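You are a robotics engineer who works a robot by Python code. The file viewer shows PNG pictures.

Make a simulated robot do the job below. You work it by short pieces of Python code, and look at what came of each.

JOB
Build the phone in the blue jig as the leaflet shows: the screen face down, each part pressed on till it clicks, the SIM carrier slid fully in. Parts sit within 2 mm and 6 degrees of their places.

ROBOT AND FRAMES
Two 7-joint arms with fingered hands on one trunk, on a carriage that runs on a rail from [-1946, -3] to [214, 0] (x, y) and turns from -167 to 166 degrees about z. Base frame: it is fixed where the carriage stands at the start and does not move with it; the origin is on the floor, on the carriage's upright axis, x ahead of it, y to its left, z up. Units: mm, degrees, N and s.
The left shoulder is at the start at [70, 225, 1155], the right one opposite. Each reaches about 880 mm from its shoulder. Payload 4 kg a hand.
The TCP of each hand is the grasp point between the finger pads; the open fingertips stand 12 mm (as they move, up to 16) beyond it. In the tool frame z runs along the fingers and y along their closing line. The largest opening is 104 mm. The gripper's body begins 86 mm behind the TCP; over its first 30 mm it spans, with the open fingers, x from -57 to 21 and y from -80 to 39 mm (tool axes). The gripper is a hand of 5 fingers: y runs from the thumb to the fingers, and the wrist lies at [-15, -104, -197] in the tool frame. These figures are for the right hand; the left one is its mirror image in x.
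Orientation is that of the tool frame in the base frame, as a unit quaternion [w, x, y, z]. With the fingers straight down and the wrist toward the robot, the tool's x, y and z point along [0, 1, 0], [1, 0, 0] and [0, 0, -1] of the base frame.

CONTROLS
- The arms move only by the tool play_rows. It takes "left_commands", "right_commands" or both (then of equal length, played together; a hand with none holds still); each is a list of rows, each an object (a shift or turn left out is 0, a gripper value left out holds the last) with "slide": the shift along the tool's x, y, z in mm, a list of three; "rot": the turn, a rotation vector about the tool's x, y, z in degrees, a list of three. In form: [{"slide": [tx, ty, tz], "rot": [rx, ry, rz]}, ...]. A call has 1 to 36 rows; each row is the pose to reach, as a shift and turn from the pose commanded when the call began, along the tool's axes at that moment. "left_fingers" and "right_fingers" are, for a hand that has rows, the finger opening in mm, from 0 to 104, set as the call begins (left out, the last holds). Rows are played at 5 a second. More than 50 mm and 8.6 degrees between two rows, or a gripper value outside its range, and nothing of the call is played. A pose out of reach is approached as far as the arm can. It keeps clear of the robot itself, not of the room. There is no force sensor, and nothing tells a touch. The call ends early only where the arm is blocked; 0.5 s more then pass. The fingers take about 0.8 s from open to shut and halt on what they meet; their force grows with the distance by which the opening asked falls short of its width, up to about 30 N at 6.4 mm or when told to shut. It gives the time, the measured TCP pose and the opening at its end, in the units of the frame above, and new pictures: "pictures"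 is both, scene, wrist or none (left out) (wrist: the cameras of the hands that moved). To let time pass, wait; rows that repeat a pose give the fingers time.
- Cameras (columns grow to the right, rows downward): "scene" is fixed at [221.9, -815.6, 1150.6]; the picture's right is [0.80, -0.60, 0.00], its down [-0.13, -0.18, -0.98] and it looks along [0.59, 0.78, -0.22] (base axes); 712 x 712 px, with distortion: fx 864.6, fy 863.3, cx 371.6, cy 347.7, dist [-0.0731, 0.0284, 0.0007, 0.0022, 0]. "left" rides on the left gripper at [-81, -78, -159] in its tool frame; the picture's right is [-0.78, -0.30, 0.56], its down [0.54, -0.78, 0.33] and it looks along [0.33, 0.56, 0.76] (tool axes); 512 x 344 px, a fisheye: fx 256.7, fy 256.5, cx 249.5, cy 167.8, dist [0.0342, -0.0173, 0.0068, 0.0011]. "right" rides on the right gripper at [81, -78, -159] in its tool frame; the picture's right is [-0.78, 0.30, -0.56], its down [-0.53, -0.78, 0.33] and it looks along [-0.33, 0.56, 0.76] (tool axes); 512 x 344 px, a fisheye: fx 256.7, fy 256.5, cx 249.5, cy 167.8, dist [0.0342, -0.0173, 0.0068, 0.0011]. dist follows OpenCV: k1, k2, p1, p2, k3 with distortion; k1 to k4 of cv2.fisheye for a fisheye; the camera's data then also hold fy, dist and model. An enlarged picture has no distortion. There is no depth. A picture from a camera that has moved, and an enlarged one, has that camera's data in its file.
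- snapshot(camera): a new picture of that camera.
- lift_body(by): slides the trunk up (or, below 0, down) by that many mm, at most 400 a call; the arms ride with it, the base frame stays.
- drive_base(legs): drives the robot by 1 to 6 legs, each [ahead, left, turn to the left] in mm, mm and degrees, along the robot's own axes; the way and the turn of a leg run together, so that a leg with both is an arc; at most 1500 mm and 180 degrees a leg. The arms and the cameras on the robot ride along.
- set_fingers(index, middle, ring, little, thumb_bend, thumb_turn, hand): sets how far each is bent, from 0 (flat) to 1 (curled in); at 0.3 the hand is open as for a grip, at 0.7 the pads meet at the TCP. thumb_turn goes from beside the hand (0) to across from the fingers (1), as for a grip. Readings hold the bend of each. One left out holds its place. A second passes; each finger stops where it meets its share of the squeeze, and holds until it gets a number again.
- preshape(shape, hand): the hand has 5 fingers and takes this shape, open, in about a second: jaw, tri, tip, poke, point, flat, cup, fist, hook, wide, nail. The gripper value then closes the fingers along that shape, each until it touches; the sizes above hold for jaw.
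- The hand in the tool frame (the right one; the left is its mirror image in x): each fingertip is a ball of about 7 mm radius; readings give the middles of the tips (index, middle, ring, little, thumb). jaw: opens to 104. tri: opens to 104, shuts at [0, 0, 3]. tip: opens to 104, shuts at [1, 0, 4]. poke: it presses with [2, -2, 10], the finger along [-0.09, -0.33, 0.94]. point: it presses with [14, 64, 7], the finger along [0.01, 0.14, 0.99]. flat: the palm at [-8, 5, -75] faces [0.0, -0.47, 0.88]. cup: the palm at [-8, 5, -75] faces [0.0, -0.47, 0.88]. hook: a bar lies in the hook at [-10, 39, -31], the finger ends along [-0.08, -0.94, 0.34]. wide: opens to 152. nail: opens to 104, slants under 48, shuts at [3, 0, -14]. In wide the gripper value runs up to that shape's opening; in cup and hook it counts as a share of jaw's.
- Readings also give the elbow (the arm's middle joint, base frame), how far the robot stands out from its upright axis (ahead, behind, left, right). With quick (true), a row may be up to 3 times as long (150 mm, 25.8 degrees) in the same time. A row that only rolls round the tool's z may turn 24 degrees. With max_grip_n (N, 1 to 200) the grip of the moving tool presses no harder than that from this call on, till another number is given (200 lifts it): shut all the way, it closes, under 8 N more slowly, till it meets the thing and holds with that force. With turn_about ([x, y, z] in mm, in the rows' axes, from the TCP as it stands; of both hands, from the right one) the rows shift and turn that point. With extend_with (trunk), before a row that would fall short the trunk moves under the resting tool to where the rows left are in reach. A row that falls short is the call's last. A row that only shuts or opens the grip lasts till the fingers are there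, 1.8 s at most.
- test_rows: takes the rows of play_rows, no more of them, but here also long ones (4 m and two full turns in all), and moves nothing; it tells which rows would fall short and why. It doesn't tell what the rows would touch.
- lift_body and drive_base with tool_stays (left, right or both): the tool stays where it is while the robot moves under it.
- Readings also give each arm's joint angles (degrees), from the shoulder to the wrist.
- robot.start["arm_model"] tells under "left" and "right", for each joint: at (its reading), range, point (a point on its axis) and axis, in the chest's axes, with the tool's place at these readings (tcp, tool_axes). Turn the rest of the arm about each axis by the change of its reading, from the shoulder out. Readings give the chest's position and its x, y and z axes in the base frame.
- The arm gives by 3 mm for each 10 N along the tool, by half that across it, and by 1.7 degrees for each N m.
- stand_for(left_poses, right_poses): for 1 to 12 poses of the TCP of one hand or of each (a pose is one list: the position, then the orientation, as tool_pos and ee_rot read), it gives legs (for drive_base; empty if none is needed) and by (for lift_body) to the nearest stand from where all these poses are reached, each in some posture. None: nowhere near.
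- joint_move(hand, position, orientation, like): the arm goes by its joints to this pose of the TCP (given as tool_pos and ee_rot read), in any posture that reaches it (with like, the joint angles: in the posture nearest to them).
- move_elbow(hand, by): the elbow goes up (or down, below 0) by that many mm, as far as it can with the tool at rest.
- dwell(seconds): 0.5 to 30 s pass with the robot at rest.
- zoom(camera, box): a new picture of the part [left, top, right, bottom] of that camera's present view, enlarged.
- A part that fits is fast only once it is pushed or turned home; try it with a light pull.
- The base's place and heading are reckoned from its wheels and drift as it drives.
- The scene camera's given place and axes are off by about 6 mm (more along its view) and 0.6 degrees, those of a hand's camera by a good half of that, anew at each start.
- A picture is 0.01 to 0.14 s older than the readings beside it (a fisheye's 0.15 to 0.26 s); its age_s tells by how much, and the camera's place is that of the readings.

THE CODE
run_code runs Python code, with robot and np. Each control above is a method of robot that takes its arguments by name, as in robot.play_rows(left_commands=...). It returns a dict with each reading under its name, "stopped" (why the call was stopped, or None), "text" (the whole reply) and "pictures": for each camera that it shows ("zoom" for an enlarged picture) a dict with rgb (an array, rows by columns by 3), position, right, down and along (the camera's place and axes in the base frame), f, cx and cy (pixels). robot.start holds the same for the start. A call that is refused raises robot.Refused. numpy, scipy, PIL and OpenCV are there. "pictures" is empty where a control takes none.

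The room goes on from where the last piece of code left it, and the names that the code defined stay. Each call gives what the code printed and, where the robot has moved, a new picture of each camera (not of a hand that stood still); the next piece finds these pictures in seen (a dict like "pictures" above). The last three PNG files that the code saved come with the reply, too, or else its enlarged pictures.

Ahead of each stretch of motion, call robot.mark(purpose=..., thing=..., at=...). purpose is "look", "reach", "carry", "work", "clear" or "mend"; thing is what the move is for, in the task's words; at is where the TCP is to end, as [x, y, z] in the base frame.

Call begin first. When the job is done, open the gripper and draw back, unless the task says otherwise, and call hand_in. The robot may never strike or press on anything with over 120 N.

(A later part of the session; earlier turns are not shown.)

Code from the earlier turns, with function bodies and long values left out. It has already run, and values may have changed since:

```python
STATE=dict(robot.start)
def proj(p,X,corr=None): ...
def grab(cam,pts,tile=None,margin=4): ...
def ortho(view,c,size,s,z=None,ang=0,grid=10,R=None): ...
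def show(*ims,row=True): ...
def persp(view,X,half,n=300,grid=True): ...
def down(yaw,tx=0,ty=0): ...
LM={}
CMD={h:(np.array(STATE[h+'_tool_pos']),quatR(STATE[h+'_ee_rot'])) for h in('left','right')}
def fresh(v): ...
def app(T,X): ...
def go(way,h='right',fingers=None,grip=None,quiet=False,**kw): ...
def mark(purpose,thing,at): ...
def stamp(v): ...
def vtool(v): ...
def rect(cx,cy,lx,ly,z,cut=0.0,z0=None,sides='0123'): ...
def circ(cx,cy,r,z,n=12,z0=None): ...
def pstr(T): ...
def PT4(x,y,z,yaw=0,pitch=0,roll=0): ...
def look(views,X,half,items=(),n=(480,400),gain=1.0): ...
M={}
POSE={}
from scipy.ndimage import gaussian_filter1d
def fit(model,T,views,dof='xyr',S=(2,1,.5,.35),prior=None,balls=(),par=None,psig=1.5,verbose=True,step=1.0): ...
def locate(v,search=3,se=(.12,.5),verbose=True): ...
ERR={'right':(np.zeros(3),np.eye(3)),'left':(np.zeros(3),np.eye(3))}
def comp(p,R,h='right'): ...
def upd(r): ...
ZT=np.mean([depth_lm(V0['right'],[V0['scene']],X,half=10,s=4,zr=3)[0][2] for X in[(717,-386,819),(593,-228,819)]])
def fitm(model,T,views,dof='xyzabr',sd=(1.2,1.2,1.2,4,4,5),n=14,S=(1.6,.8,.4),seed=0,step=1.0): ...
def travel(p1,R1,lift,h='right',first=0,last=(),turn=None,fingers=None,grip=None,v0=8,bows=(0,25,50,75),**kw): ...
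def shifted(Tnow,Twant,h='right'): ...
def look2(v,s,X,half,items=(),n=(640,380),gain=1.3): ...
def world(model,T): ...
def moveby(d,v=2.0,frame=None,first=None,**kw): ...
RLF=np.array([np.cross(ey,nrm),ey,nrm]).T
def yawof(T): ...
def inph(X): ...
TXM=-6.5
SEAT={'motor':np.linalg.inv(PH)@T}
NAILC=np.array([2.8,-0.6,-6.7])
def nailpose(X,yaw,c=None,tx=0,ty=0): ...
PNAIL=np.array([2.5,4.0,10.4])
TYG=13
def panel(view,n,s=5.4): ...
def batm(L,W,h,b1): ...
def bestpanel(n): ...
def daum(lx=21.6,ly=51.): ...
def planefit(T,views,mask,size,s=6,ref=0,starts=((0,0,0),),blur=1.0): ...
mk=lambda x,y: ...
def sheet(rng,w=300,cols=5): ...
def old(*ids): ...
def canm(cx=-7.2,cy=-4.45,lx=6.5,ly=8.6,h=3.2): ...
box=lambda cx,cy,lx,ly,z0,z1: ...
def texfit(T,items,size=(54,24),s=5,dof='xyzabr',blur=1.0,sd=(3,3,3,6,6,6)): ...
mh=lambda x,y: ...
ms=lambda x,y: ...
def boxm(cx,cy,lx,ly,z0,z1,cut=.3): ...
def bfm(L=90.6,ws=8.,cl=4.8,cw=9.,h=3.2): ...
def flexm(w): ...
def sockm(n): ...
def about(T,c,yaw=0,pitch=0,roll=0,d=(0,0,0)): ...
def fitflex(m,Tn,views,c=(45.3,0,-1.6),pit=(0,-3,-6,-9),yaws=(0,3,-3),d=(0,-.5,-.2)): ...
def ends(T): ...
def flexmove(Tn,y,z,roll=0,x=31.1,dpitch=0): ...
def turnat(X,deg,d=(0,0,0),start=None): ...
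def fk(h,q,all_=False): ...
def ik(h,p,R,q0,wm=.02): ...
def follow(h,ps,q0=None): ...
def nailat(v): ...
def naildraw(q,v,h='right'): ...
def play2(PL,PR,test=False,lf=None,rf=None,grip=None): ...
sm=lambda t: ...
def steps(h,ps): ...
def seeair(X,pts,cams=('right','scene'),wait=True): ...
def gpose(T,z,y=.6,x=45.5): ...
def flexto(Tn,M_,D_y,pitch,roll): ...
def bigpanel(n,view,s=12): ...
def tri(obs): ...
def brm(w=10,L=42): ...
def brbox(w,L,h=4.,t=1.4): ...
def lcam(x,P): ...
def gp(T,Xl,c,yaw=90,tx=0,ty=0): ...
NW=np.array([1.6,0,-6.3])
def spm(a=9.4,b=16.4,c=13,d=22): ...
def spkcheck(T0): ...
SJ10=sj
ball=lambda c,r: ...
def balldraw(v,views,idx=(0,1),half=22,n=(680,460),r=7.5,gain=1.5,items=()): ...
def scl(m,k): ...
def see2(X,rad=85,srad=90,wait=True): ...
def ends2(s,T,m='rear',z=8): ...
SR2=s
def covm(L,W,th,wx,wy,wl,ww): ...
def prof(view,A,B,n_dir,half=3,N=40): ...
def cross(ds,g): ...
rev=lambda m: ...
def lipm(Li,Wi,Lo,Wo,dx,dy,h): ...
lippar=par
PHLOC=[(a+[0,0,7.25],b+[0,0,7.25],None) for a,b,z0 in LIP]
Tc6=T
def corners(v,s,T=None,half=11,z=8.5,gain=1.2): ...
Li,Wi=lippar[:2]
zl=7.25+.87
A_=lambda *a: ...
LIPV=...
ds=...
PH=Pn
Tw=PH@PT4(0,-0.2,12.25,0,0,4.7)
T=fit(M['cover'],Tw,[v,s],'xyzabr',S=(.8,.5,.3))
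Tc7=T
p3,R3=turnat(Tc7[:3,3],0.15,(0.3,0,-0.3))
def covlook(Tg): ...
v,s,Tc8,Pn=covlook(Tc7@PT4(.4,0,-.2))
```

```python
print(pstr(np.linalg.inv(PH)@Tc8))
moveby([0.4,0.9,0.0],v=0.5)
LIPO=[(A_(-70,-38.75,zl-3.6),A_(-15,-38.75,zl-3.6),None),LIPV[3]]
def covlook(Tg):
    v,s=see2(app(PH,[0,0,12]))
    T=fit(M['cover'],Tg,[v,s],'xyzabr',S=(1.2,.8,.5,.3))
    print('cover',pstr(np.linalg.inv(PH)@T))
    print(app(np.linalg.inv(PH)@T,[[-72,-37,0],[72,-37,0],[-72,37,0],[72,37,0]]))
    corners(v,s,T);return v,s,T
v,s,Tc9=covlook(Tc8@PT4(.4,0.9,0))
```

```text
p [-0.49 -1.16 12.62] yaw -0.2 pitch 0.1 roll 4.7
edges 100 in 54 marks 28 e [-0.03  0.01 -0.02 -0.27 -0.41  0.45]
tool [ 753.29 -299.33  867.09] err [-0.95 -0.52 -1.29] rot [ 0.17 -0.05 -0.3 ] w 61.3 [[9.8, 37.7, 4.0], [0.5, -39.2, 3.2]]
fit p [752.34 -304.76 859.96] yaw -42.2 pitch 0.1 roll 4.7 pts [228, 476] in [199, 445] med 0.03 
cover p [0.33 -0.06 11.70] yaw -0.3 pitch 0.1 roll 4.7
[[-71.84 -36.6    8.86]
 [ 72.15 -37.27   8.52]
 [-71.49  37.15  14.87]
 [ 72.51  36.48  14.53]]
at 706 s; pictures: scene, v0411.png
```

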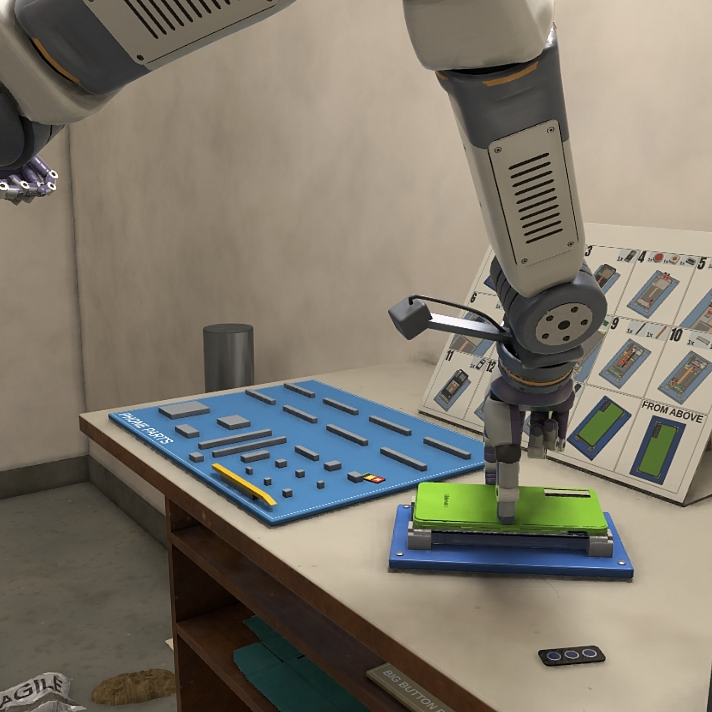

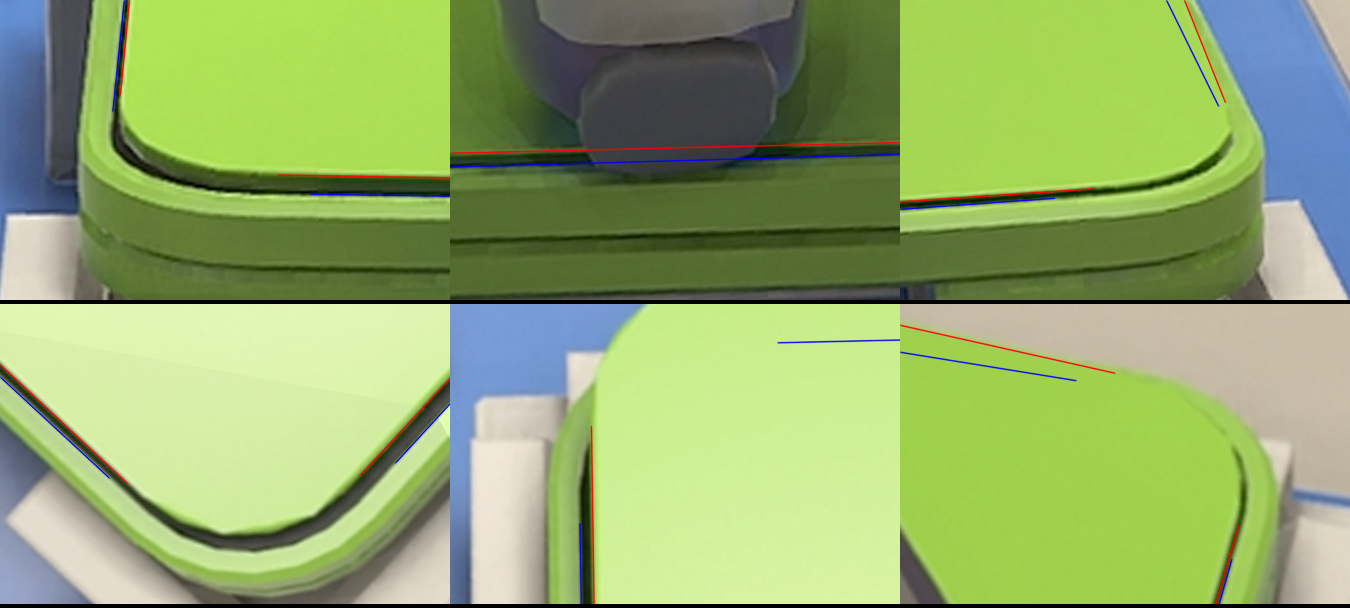

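```python
print(STATE['right_bend'])
mark('clear','back cover',CMD['right'][0])
upd(robot.set_fingers(hand='right',thumb_bend=round(STATE['right_bend'][4]-0.07,3)))
print(STATE['right_bend'],STATE['right_fingertips'],STATE['right_shape'])
v,s=see2(app(PH,[0,0,12]),wait=False)
T=fitm(M['cover'],PH@PT4(.3,-.2,10.3,0,0,3),[v,s],n=14,sd=(.4,.5,1,1.5,.5,.3));Tc10=T
print('cover',pstr(np.linalg.inv(PH)@T));print(app(np.linalg.inv(PH)@T,[[-72,-37,0],[72,-37,0],[-72,37,0],[72,37,0]]))
corners(v,s,T)
```

```text
[0.46, 0.47, 0.99, 1.0, 0.46, 0.99]
[0.46, 0.46, 0.99, 1.0, 0.39, 0.99] [[9.8, 37.7, 4.0], [-9.1, 38.1, 3.7], [-25.9, -5.9, -61.1], [-35.5, -6.9, -67.5], [-1.0, -47.2, 2.9]] fingers
edges 100 in 58 marks 28 e [-0.03  0.   -0.02 -0.32 -0.29  0.56]
tool [ 753.25 -299.42  867.16] err [-0.99 -0.6  -1.22] rot [ 0.17 -0.06 -0.3 ] w 70.8 [[9.8, 37.7, 4.0], [-1.0, -47.2, 2.9]]
scores [593, 592, 509, 406, 401]
fit p [751.30 -305.20 857.53] yaw -41.7 pitch -0.1 roll 0.0 pts [236, 480] in [187, 442] med 0.06 
cover p [-0.14 -1.09 9.26] yaw 0.3 pitch -0.1 roll 0.0
[[-71.95 -38.46   9.13]
 [ 72.05 -37.71   9.33]
 [-72.33  35.54   9.18]
 [ 71.67  36.29   9.38]]
at 707 s; pictures: scene, right, v0412.png
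```

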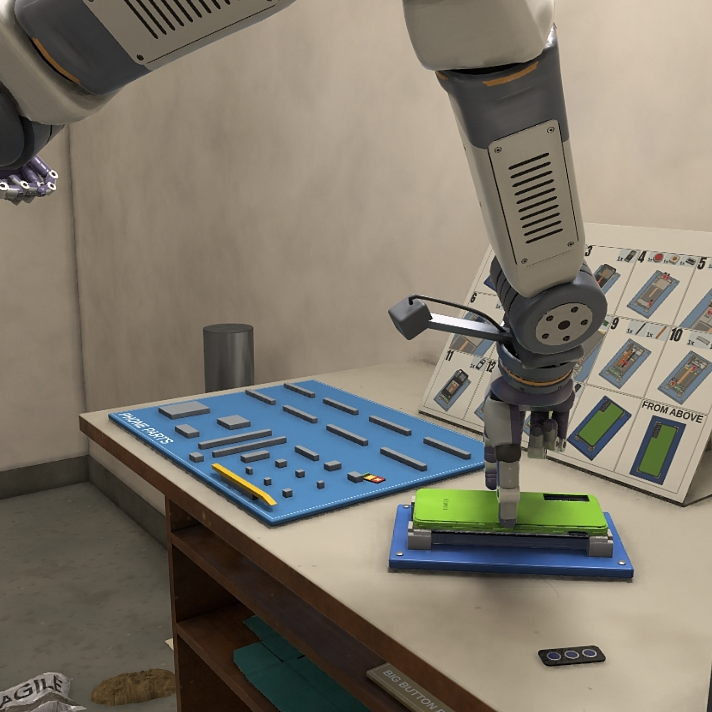

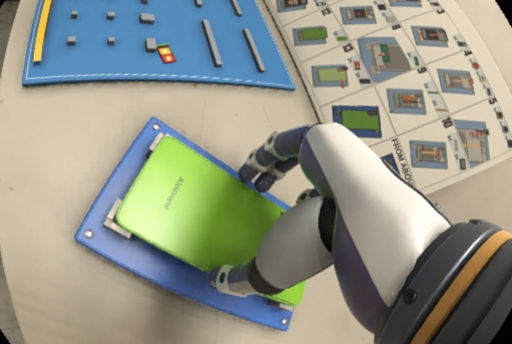

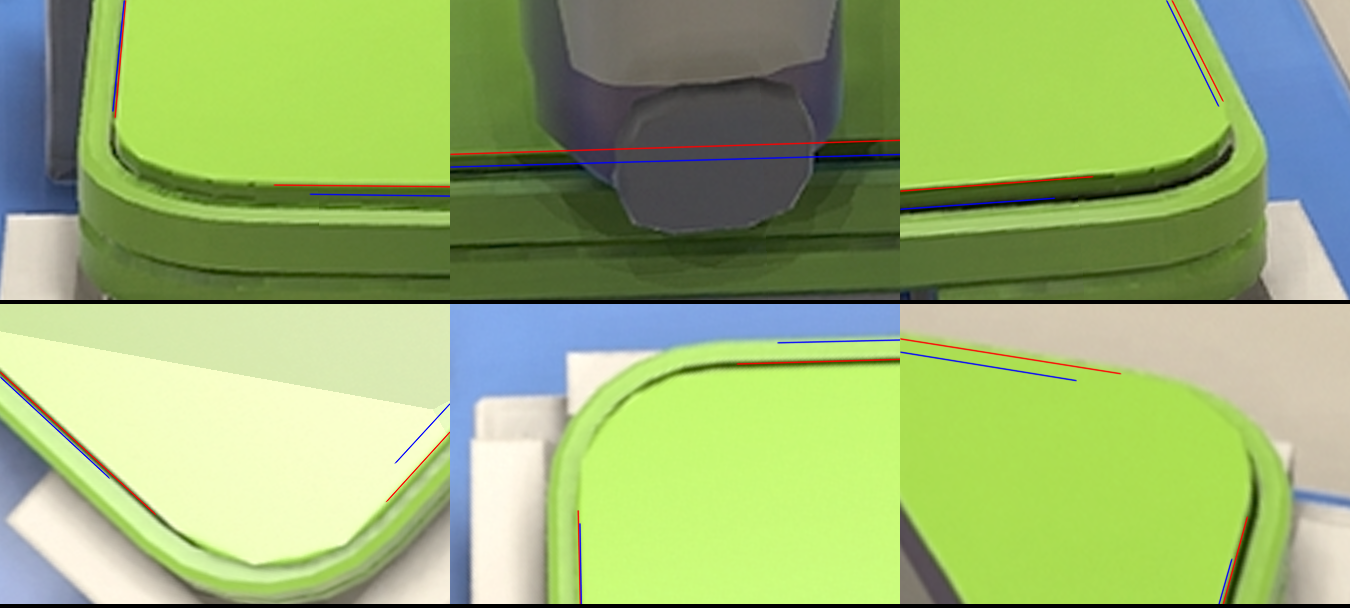

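```python
def outm(Lo,Wo,zt,zb):
    return [(A_(-68,-Wo/2,zb),A_(-16,-Wo/2,zb),None),(A_(14,-Wo/2,zb),A_(44,-Wo/2,zb),None),(A_(-Lo/2,-27,zt),A_(-Lo/2,27,zt),None),(A_(Lo/2,-27,zt),A_(Lo/2,27,zt),None),(A_(-70,Wo/2,zt),A_(-22,Wo/2,zt),None)]
_,po=fit(outm,PH,[SR2],'',S=(.5,.3),par=[166.2,77.4,7.85,1.8],psig=.3) if False else (None,None)
for vw,nm in((SR2,'before'),(s,'now')):
    for key,(a,b,n) in {'skirt foot':([-68,-38.7,1.8],[-40,-38.7,1.8],[0,0,1]),'skirt mid':([15,-38.7,1.8],[44,-38.7,1.8],[0,0,1]),'seam foot':([-68,-38.7,4.7],[-40,-38.7,4.7],[0,0,1]),'seam top':([20,-38.7,4.7],[44,-38.7,4.7],[0,0,1]),'foot':([-83.1,-20,7.85],[-83.1,10,7.85],[1,0,0]),'top':([83.1,-20,7.85],[83.1,10,7.85],[1,0,0])}.items():
        ds,I=prof(vw,app(PH,a),app(PH,b),PH[:3,:3]@n,half=1.2);g=I[:,1]-I[:,2];gr=np.gradient(gaussian_filter1d(g,1.5));print(nm,key,round(ds[abs(gr).argmax()],2),end=' | ')
    print()
LIPF=[(A_(-70,Wi/2,zl),A_(-22,Wi/2,zl),None),(A_(35,-Wi/2,zl),A_(70,-Wi/2,zl),None),LIPV[3],(A_(-70,lippar[3]/2,zl-.3),A_(-22,lippar[3]/2,zl-.3),None)]
Pn=fit(LIPF,PH@PT4(0,-.85,0),[v],'xyr',S=(.35,.25),verbose=True);print(pstr(np.linalg.inv(PH)@Pn),'| cover',pstr(np.linalg.inv(Pn)@T))
for x0,x1,y in((-70,-55,37.45),(-40,-25,37.45),(-70,-55,-37.45),(-40,-25,-37.45),(55,70,-37.45)):
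    ds,I=prof(v,app(PH,[x0,y-.85,zl]),app(PH,[x1,y-.85,zl]),PH[:3,1],half=2);print(x0,y,np.round(I[::3,1]).astype(int))
print(np.round(ds[::3],2))
```

```text
before skirt foot 0.0 | before skirt mid -0.05 | before seam foot 0.2 | before seam top 0.15 | before foot -0.2 | before top 0.15 | 
now skirt foot -0.35 | now skirt mid -0.3 | now seam foot -0.15 | now seam top -0.1 | now foot -0.2 | now top 0.1 | 
fit p [751.58 -305.06 848.27] yaw -41.8 pitch 0.0 roll 0.0 pts [151] in [103] med 0.02 
p [-0.03 -0.79 0.00] yaw 0.2 pitch 0.0 roll 0.0 | cover p [-0.11 -0.29 9.26] yaw 0.1 pitch -0.1 roll 0.0
-70 37.45 [244 244 244 244 244 244 244 244 243 225 157  79 120 206 232 229 229 230 230 220 193 157 141 141 142 142 142]
-40 37.45 [188 188 188 188 188 188 187 187 186 186 183 148 110 136 164 165 166 167 167 165 150 118  98  97  99  99  99]
-70 -37.45 [110 120 122 142 178 182 179 189 199 182 163 141 173 214 249 253 251 251 252 252 250 250 248 248 248 247 247]
-40 -37.45 [ 95 102 110 118 141 146 146 147 148 137 120 103 100 125 155 181 188 185 185 185 185 185 186 186 186 186 186]
55 -37.45 [ 90 107 134 145 162 177 179 181 190 194 192 188 185 186 157  82  43  90 160 205 212 211 211 211 211 210 210]
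[-2.   -1.85 -1.7  -1.55 -1.4  -1.25 -1.1  -0.95 -0.8  -0.65 -0.5  -0.35 -0.2  -0.05  0.1   0.25  0.4   0.55  0.7   0.85  1.    1.15  1.3   1.45  1.6   1.75
  1.9 ]
at 707 s; pictures: none, as the robot has not moved
```

```python
PH=Pn;PYAW=yawof(PH);PHM=world(PHLOC,PH);Tc10=T
p,R=CMD['right']
pw=app(PH,[-0.5,0.3,9.26+11.7+3.0]);Rp=down(PYAW+90,0.0,0)
ERR['right']=(np.array([-0.5,-0.4,-0.6]),np.eye(3))
pc,Rc=comp(pw,Rp)
mark('work','back cover',pw+[0,0,-4])
go([(p+[0,0,6.5],R,3.3)],quiet=True)
go([(pc,Rc,1.3)],fingers=26,quiet=True)
v,s=see2(app(PH,[0,0,12]))
print(STATE['right_shape'])
p,R=vtool(v);tips=p+np.array(STATE['right_fingertips'])@R.T;print(app(np.linalg.inv(PH),tips[[0,1,4]]),inph(p))
T=fit(M['cover'],Tc10,[v,s],'xyzabr',S=(.8,.5,.3));print('cover',pstr(np.linalg.inv(PH)@T))
look2(v,s,app(PH,[0,0,12]),40,[(M['cover'],T)],n=(680,420))
```

```text
edges 100 in 50 marks 30 e [ 0.02 -0.08 -0.04  0.23 -0.13 -0.25]
tool [ 751.47 -304.73  872.38] err [-0.44 -0.63 -0.45] rot [ 0.05 -0.25 -0.01] w 28.4 [[8.7, 20.3, 3.8], [0.1, -21.2, 2.9]]
tri
[[ -8.99  20.48  20.36]
 [  8.51  19.88  20.71]
 [ -0.4  -21.02  21.14]] [-0.3   0.17 24.11]
fit p [751.28 -305.23 857.53] yaw -41.7 pitch -0.1 roll 0.1 pts [239, 487] in [187, 444] med 0.05 
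cover p [-0.11 -0.33 9.26] yaw 0.1 pitch -0.1 roll 0.1
at 710 s; pictures: scene, right, v0413.png
```

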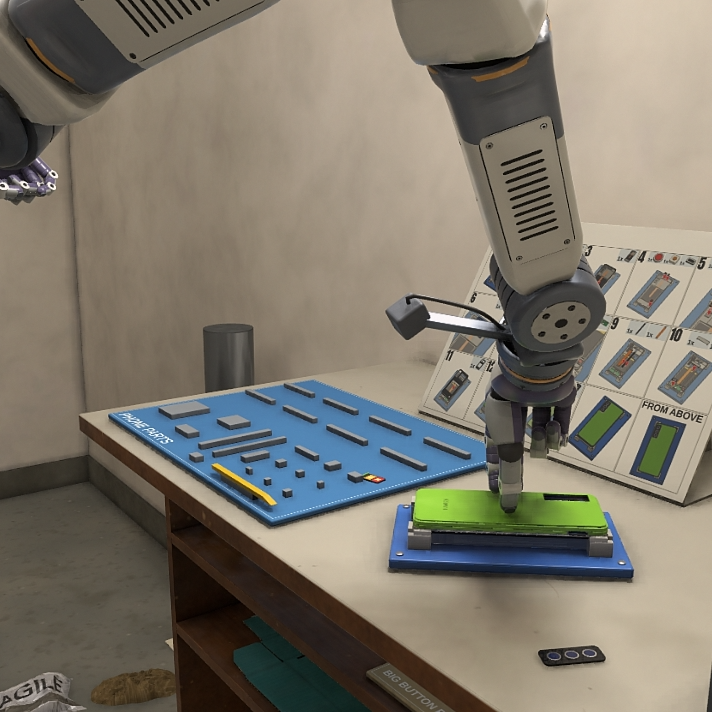

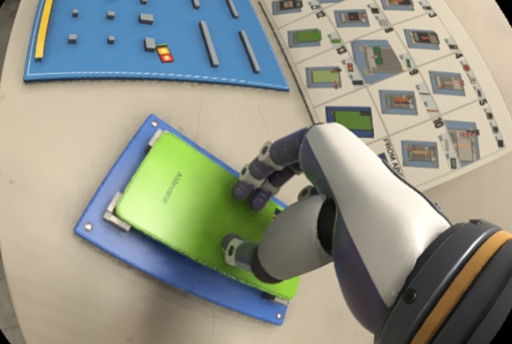

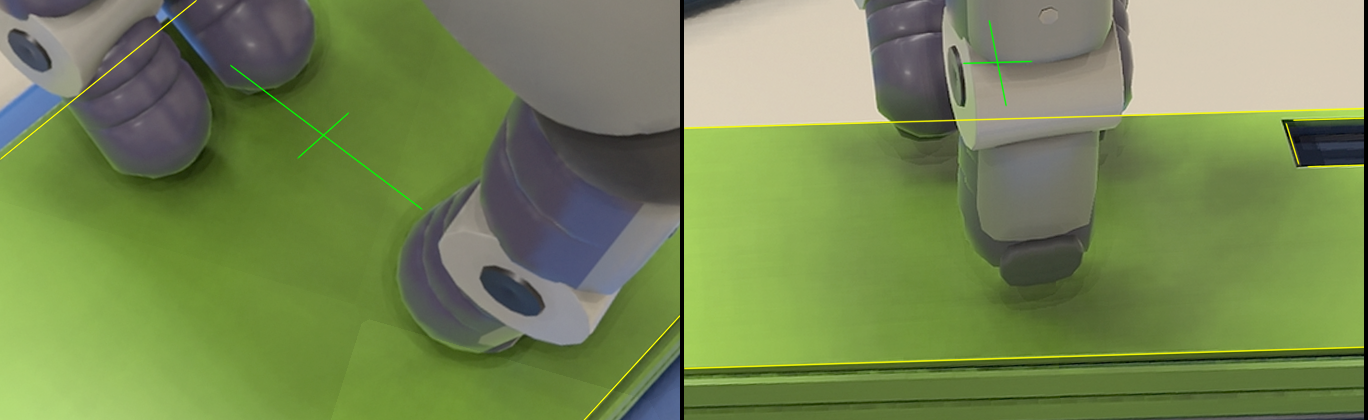

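```python
p0_,R0_=CMD['right'];Rp=PH[:3,:3]
a=p0_+[0,0,-3.0];c=p0_+Rp@[0.1,0.3,0]+[0,0,-2.9-9]
mark('work','back cover',c)
go([(a,R0_,1.5),(c,R0_,1.5)],quiet=True)
v,s=see2(app(PH,[0,0,8]))
T=fitm(M['cover'],PH@PT4(0,0,8.3),[v,s],n=8,sd=(.4,.4,.6,.5,.4,.2));print(pstr(np.linalg.inv(PH)@T));print(app(np.linalg.inv(PH)@T,[[-72,-37,0],[72,-37,0],[-72,37,0],[72,37,0]]))
corners(v,s,None)
```

```text
edges 104 in 62 marks 29 e [ 0.06 -0.03  0.04 -0.3  -0.83 -0.38]
tool [ 751.39 -304.55  868.09] err [-0.79 -0.61  7.16] rot [-0.32 -0.22 -0.06] w 25.6 [[9.5, 20.3, 4.0], [0.2, -20.1, 2.4]]
scores [579, 572, 568, 564, 564]
fit p [751.83 -304.66 856.27] yaw -41.9 pitch -0.2 roll 0.4 pts [242, 479] in [228, 378] med 0.04 
p [-0.08 0.46 8.01] yaw -0.1 pitch -0.2 roll 0.4
[[-72.15 -36.41   7.54]
 [ 71.85 -36.67   8.  ]
 [-72.01  37.59   8.01]
 [ 71.98  37.33   8.48]]
at 712 s; pictures: scene, right, v0414.png
```

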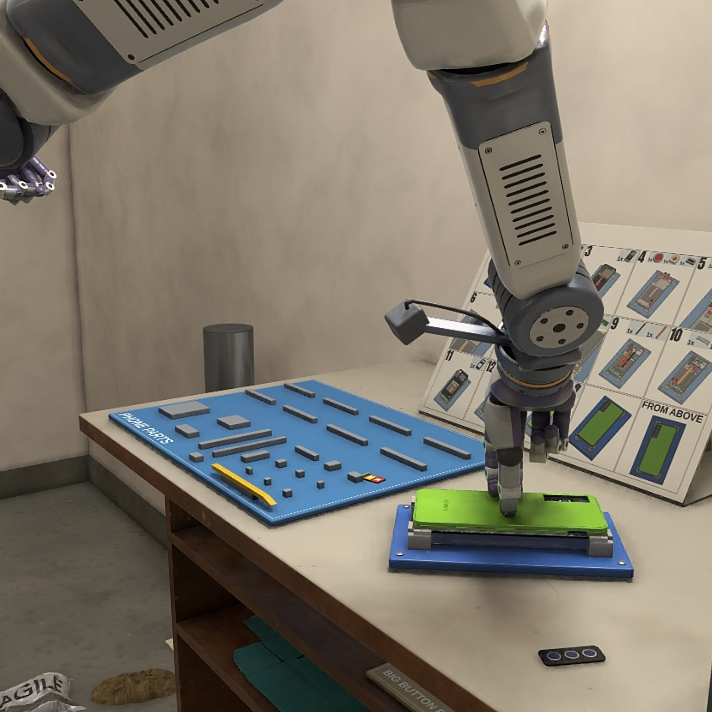

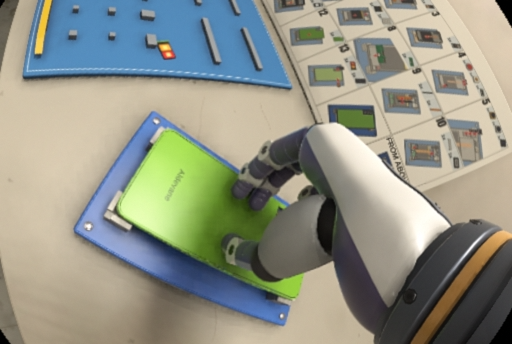

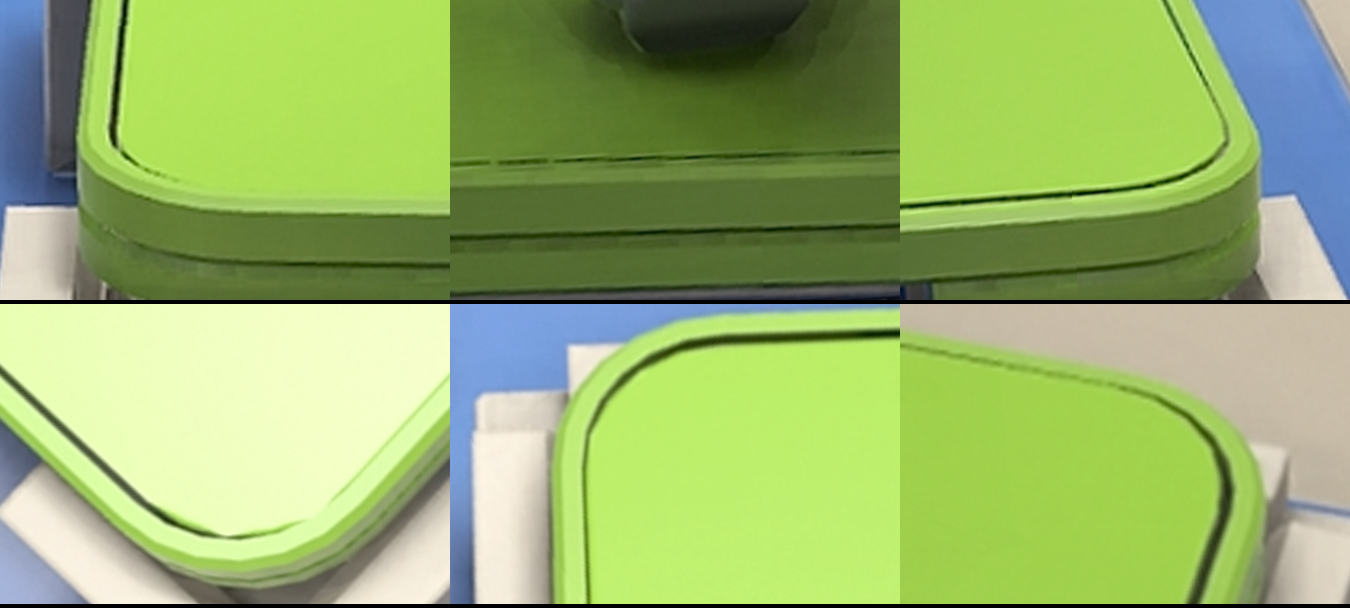

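```python
go([(a+Rp@[0.1,0.3,0],R0_,3),(p0_+[0,0,0.5],R0_,3)],quiet=True)
v,s=see2(app(PH,[0,0,8]))
T=fitm(M['cover'],PH@PT4(0,0.4,8.2),[v,s],n=8,sd=(.4,.4,.6,.5,.4,.2));print(pstr(np.linalg.inv(PH)@T));print(app(np.linalg.inv(PH)@T,[[-72,-37,0],[72,-37,0],[-72,37,0],[72,37,0]]))
corners(v,s,None);Tc11=T;VCOV,SCOV=v,s
look([s],app(PH,[57,-10,5]),36,n=(1200,700),gain=1.3)
```

```text
edges 100 in 63 marks 26 e [-0.   -0.02 -0.04 -0.57 -0.61 -1.11]
tool [ 751.85 -303.05  872.32] err [-0.06  1.05 -1.01] rot [ 0.02 -0.23 -0.02] w 25.4 [[9.5, 20.3, 4.0], [-0.2, -21.2, 2.8]]
scores [620, 616, 601, 594, 593]
fit p [751.88 -304.73 856.45] yaw -41.9 pitch -0.1 roll 0.1 pts [243, 488] in [241, 425] med 0.04 
p [0.00 0.44 8.18] yaw -0.1 pitch -0.1 roll 0.1
[[-72.05 -36.46   7.98]
 [ 71.95 -36.66   8.2 ]
 [-71.94  37.54   8.16]
 [ 72.06  37.34   8.39]]
at 714 s; pictures: scene, right, v0415.png, v0416.png
```

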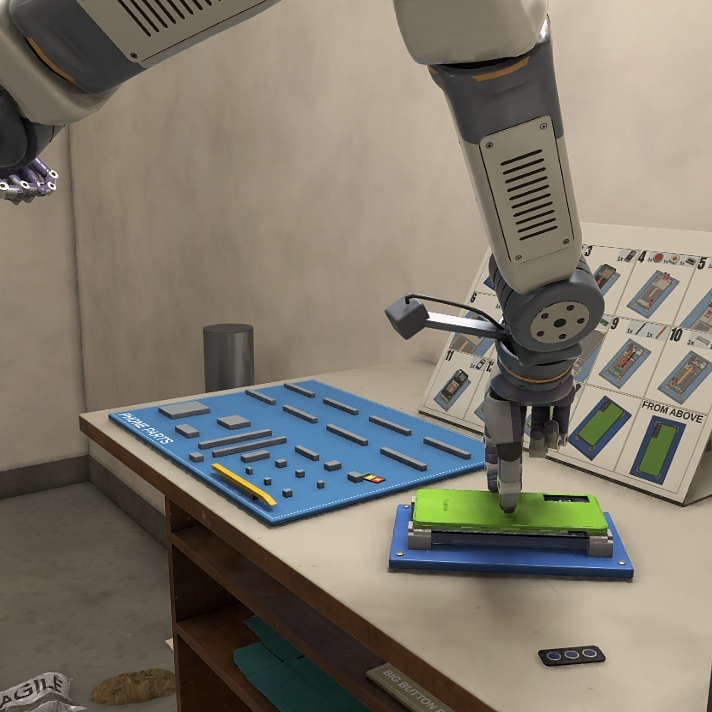

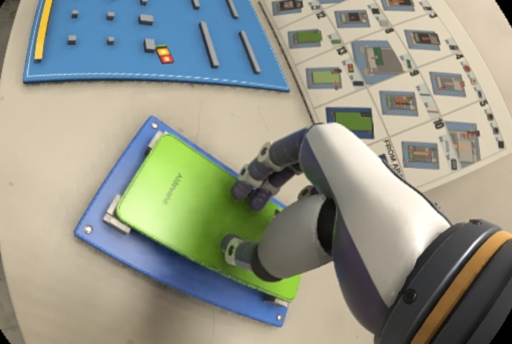

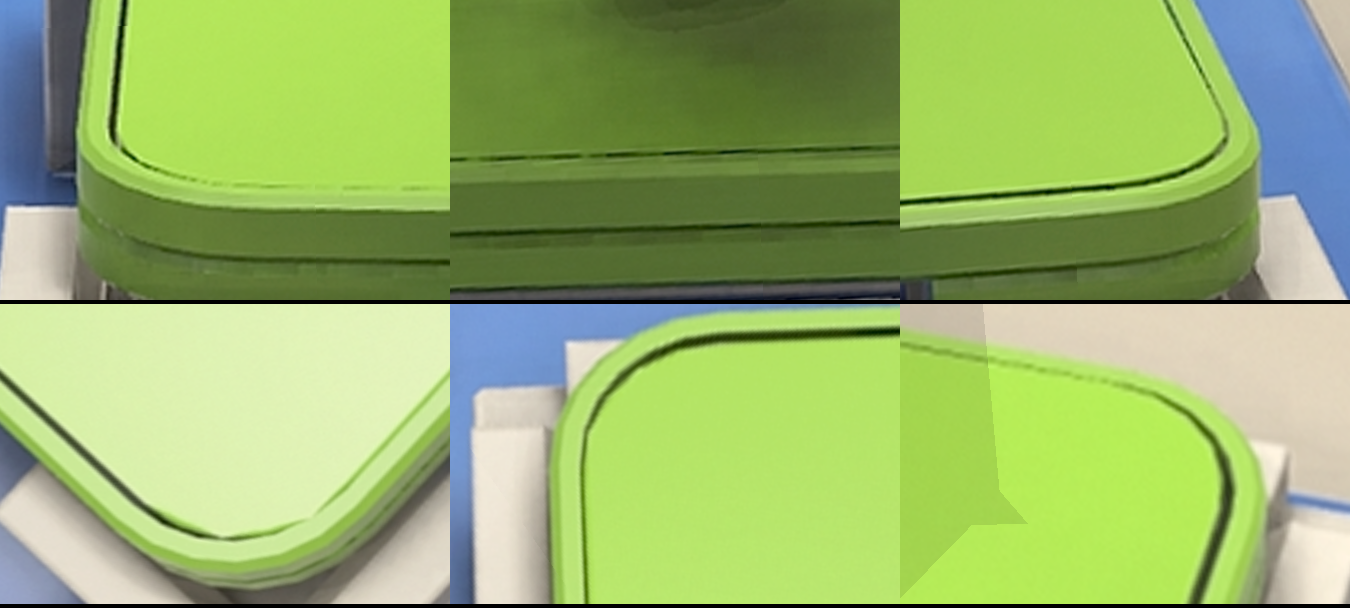

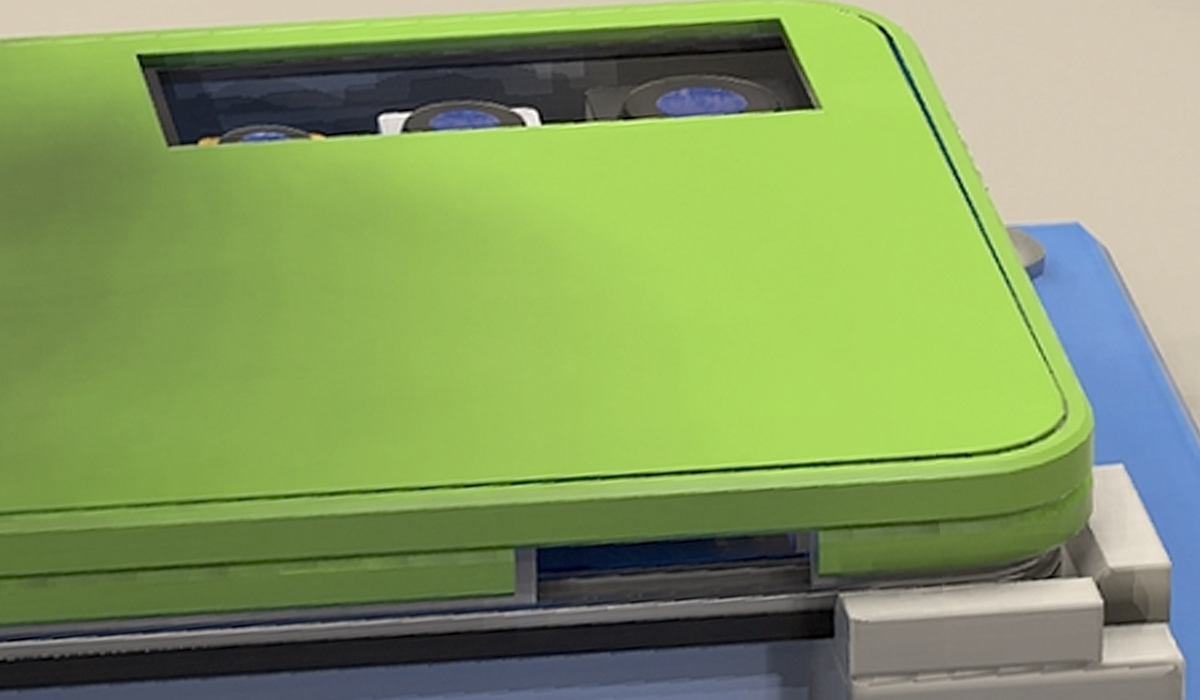

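```python
SEAT['cover']=np.linalg.inv(PH)@Tc11
for m in M['glass']: print(np.round(m[0],1),np.round(m[1],1),m[2]) if len(M['glass'])<12 else None
print(len(M['glass']),pstr(POSE['glass']))
vz=stamp(grab('right',[LM[k]['X']+[a,b,c] for k in('L13','LF') for a in(-25,25) for b in(-45,45) for c in(-45,45)]));locate(vz)
show(panel(vz,'L13')) if panel(vz,'L13') is not None else None
```

```text
40 p [784.24 233.95 839.84] yaw 54.7 pitch 0.0 roll 0.0
located by 10 med 0.06 max 0.10 e [ 0.02 -0.05 -0.04 -0.59 -0.51 -1.33]
at 714 s; pictures: v0417.png
```

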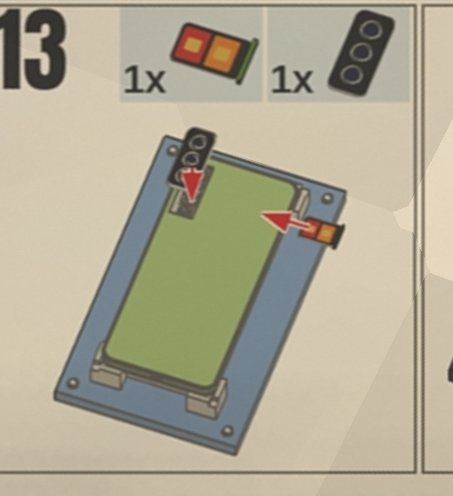

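```python
vz2=stamp(grab('right',[LM[k]['X']+RLF@np.array([a,b,0.]) for k in('L13','LF') for a in(-90,20) for b in(-130,60)]));locate(vz2)
print({k:np.round(LM[k]['X'],1) for k in LM if k.startswith('L')})
sz=fresh(grab('scene',[LM['LF']['X']+RLF@np.array([a,b,0.]) for a in(-90,20) for b in(-90,110)]))
c=LM['LF']['X']+RLF@np.array([-38,10,0.])
show(ortho(sz,c,(90,180),7,R=RLF,grid=0),ortho(vz2,c,(90,180),7,R=RLF,grid=0),row=False)
sg=fresh(grab('scene',[[661+a,-462+b,819+c] for a in(-28,28) for b in(-28,28) for c in(-3,8)]))
look([sg],[661,-462,820],28,n=(1200,600),gain=1.5)
```

```text
located by 9 med 0.06 max 0.10 e [-0.01  0.01 -0.08 -0.89 -0.39 -0.92]
{'L2': array([1087.5,  -24.2, 1051.6]), 'L4': array([1087.4, -184.1, 1050.9]), 'L6': array([1043. ,   57.1,  974.4]), 'L7': array([1043.1,  -23.6,  974. ]), 'L9': array([1042.9, -185.5,  973.6]), 'L10': array([1042.9, -266.7,  973.3]), 'L11': array([999.3,  55.3, 898.4]), 'L12': array([999.3, -26.9, 898.2]), 'L13': array([ 999.3, -106.9,  898.1]), 'LF': array([1000.8, -276.4,  900.4]), 'LA': array([1000.8, -319.8,  900.3]), 'L8': array([1043. , -103.9,  973.8])}
at 714 s; pictures: v0419.png
```

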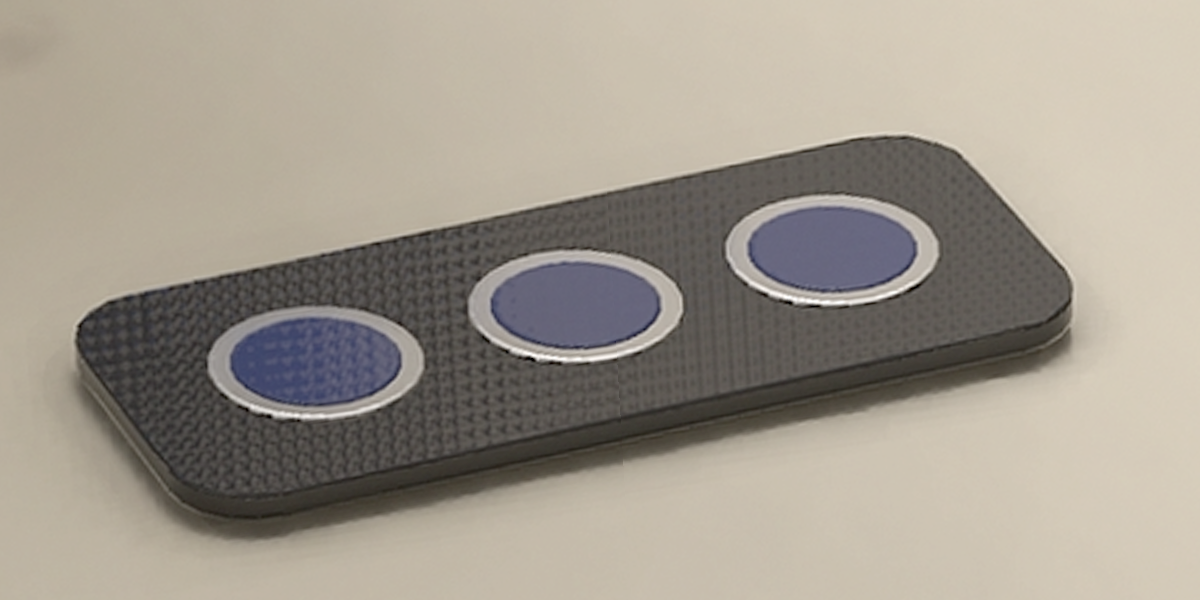

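```python
show(ortho(sz,c,(90,180),5.5,R=RLF,grid=0))
vg=stamp(grab('right',[[661+a,-462+b,819+c_] for a in(-28,28) for b in(-28,28) for c_ in(-3,8)]));print(proj(vg['raw'],np.array([[661,-462,820.]])))
def glm(L,W,th,x1,x2,x3,r,yy):
    return rect(0,0,L,W,0,cut=4,z0=-th)+circ(x1,yy,r,0.05)+circ(x2,yy,r,0.05)+circ(x3,yy,r,0.05)
def unproj(q,uv,z):
    d=q['along']+(uv[0]-q['cx'])/q['f']*q['right']+(uv[1]-q['cy'])/q['f']*q['down'];t=(z-q['position'][2])/d[2];return q['position']+t*d
q=persp(sg,[661,-462,820],28,(1200,600))
cs=np.array([unproj(q,u,821.3) for u in((316,361),(575,304),(832,247))]);print(cs,np.linalg.norm(np.diff(cs,axis=0),axis=1))
d=cs[2]-cs[0];Tg=PT4(*cs[1],np.degrees(np.arctan2(d[1],d[0])))
Tg,gpar=fit(glm,Tg,[sg],'xyr',S=(1,.5,.3),par=[44.5,18.4,1.2,-12.5,0,12.5,5,0],psig=1,step=.4)
look([sg],[661,-462,820],28,[(glm(*gpar),Tg)],n=(1200,600),gain=1.5)
```

```text
[[179.85 424.35]]
[[ 646.78 -456.64  821.3 ]
 [ 658.27 -462.73  821.3 ]
 [ 669.85 -468.84  821.3 ]] [13.   13.09]
fit p [658.13 -462.75 821.30] yaw -28.0 pitch 0.0 roll 0.0 pts [446] in [446] med 0.01 [ 44.76  17.98   0.62 -12.98   0.04  13.08   5.02  -0.1 ]
at 714 s; pictures: v0420.png, v0421.png
```

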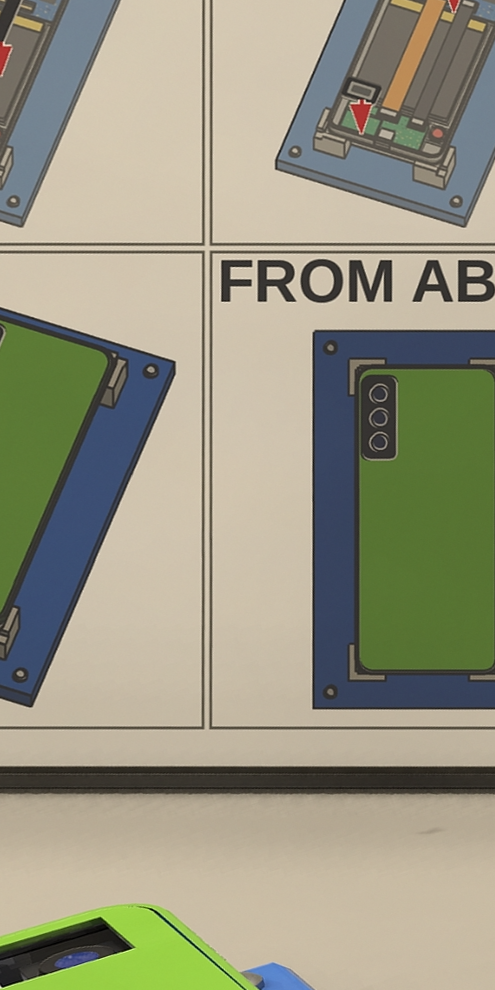

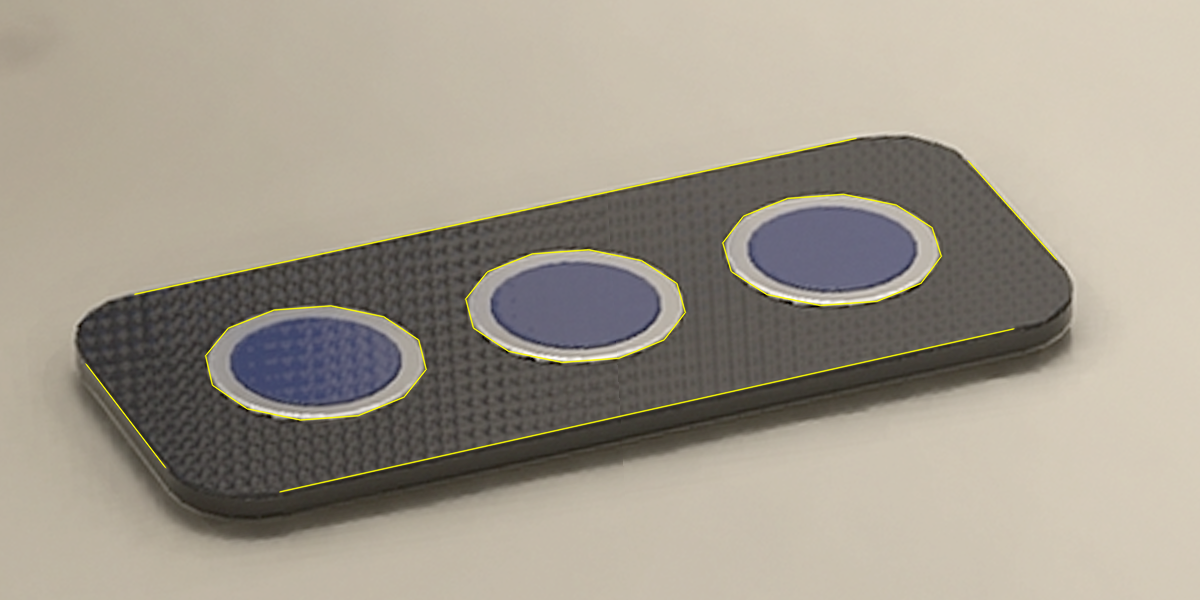

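```python
print(NAILC,NW,TXM,TYG,PNAIL)
def glm(L,W,th):
    return rect(0,0,L,W,0,cut=4,z0=-th)+circ(-13,0,5,0.05)+circ(0,0,5,0.05)+circ(13,0,5,0.05)
Tg,gpar=fit(glm,Tg@PT4(0,-.1,0),[sg],'xyr',S=(.5,.3),par=[44.7,19.0,1.2],psig=1,step=.4)
look([sg],[661,-462,820],28,[(glm(*gpar),Tg)],n=(1200,600),gain=1.8)
look([s],app(PH,[57.5,-37,2]),16,n=(1000,520),gain=1.6)
look([SJ10],app(PH,[57.5,-33,2]),16,n=(1000,620),gain=1.6)
```

```text
[ 2.8 -0.6 -6.7] [ 1.6  0.  -6.3] -6.5 13 [ 2.5  4.  10.4]
fit p [658.14 -462.87 821.30] yaw -28.0 pitch 0.0 roll 0.0 pts [448] in [444] med 0.02 [44.58 18.2   1.8 ]
at 714 s; pictures: v0422.png, v0423.png, v0424.png
```

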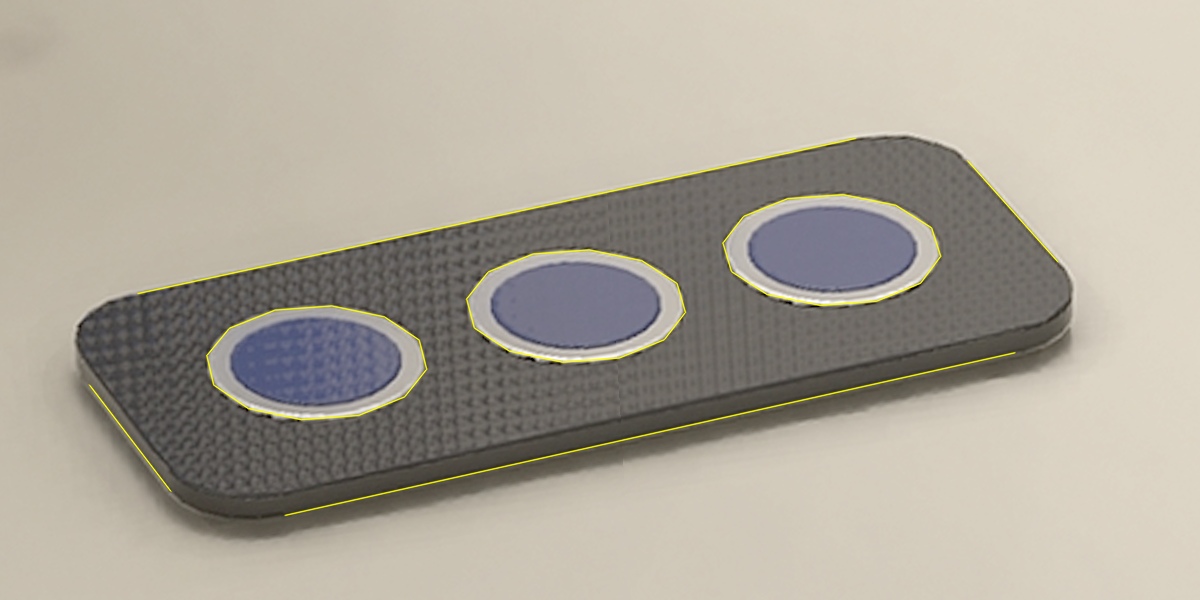

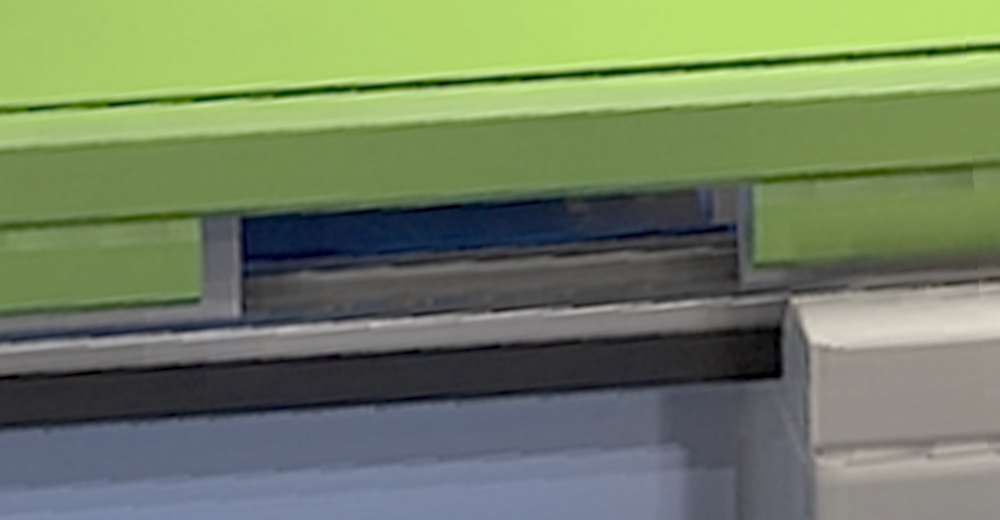

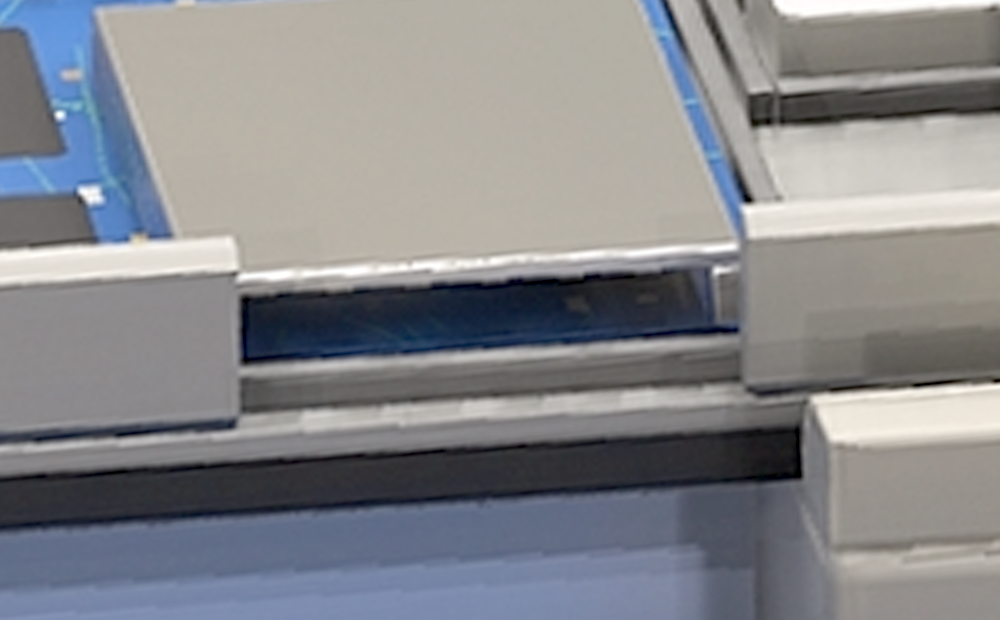

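```python
PH=PH@PT4(0,0.5,0);PHM=world(PHLOC,PH)
M['glass']=glm(44.6,18.2,1.3)
gy=yawof(Tg)+90
ERR['right']=(np.array([-0.4,0.2,-0.6]),np.eye(3))
pw,Rg=nailpose([Tg[0,3],Tg[1,3],ZT+4.0],gy,tx=-2)
pc,Rc=comp(pw,Rg)
mark('reach','camera glass',pw+[0,0,-4])
travel(pc+[0,0,32],Rc,892,first=8,v0=8)
upd(robot.preshape(shape='nail',hand='right'))
go([(pc+[0,0,24],Rc,2.7),(pc+[0,0,6],Rc,6),(pc,Rc,3)],fingers=23)
v,s=see2([Tg[0,3],Tg[1,3],ZT+2],rad=32,srad=32)
T=fit(M['glass'],Tg,[v,s],'xyzr',S=(2,1,.5,.3),step=.5);Tg1=T
print('nail',app(np.linalg.inv(T),nailat(v)),nailat(v)[2]-ZT)
look2(v,s,T[:3,3],32,[(M['glass'],T)],n=(680,460))
```

```text
t 716.1 right at [ 661.1 -462.1  847.4] err [-0.3   1.55 -1.63] rot err [-0.15 -0.17  0.02] w 25.4 tips [9.5, 20.3, 4.0] [-0.2, -21.2, 2.8]
t 719.2 right at [ 659.9 -463.7  816.7] err [-1.5  -0.05 -0.33] rot err [-0.23 -0.03 -0.34] w 24.2 tips [2.2, 18.3, -13.7] [2.2, -20.5, -14.9]
tool [ 660.45 -464.27  815.64] err [-0.95 -0.62 -1.39] rot [-0.21 -0.19 -0.12] w 23.1 [[1.6, 18.9, -13.6], [1.8, -19.5, -14.8]]
fit p [658.09 -462.91 821.32] yaw -28.0 pitch 0.0 roll 0.0 pts [320, 190] in [230, 136] med 0.07 
nail [-0.68 -1.14  1.67] 3.8906194154925515
at 720 s; pictures: scene, right, v0425.png
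```

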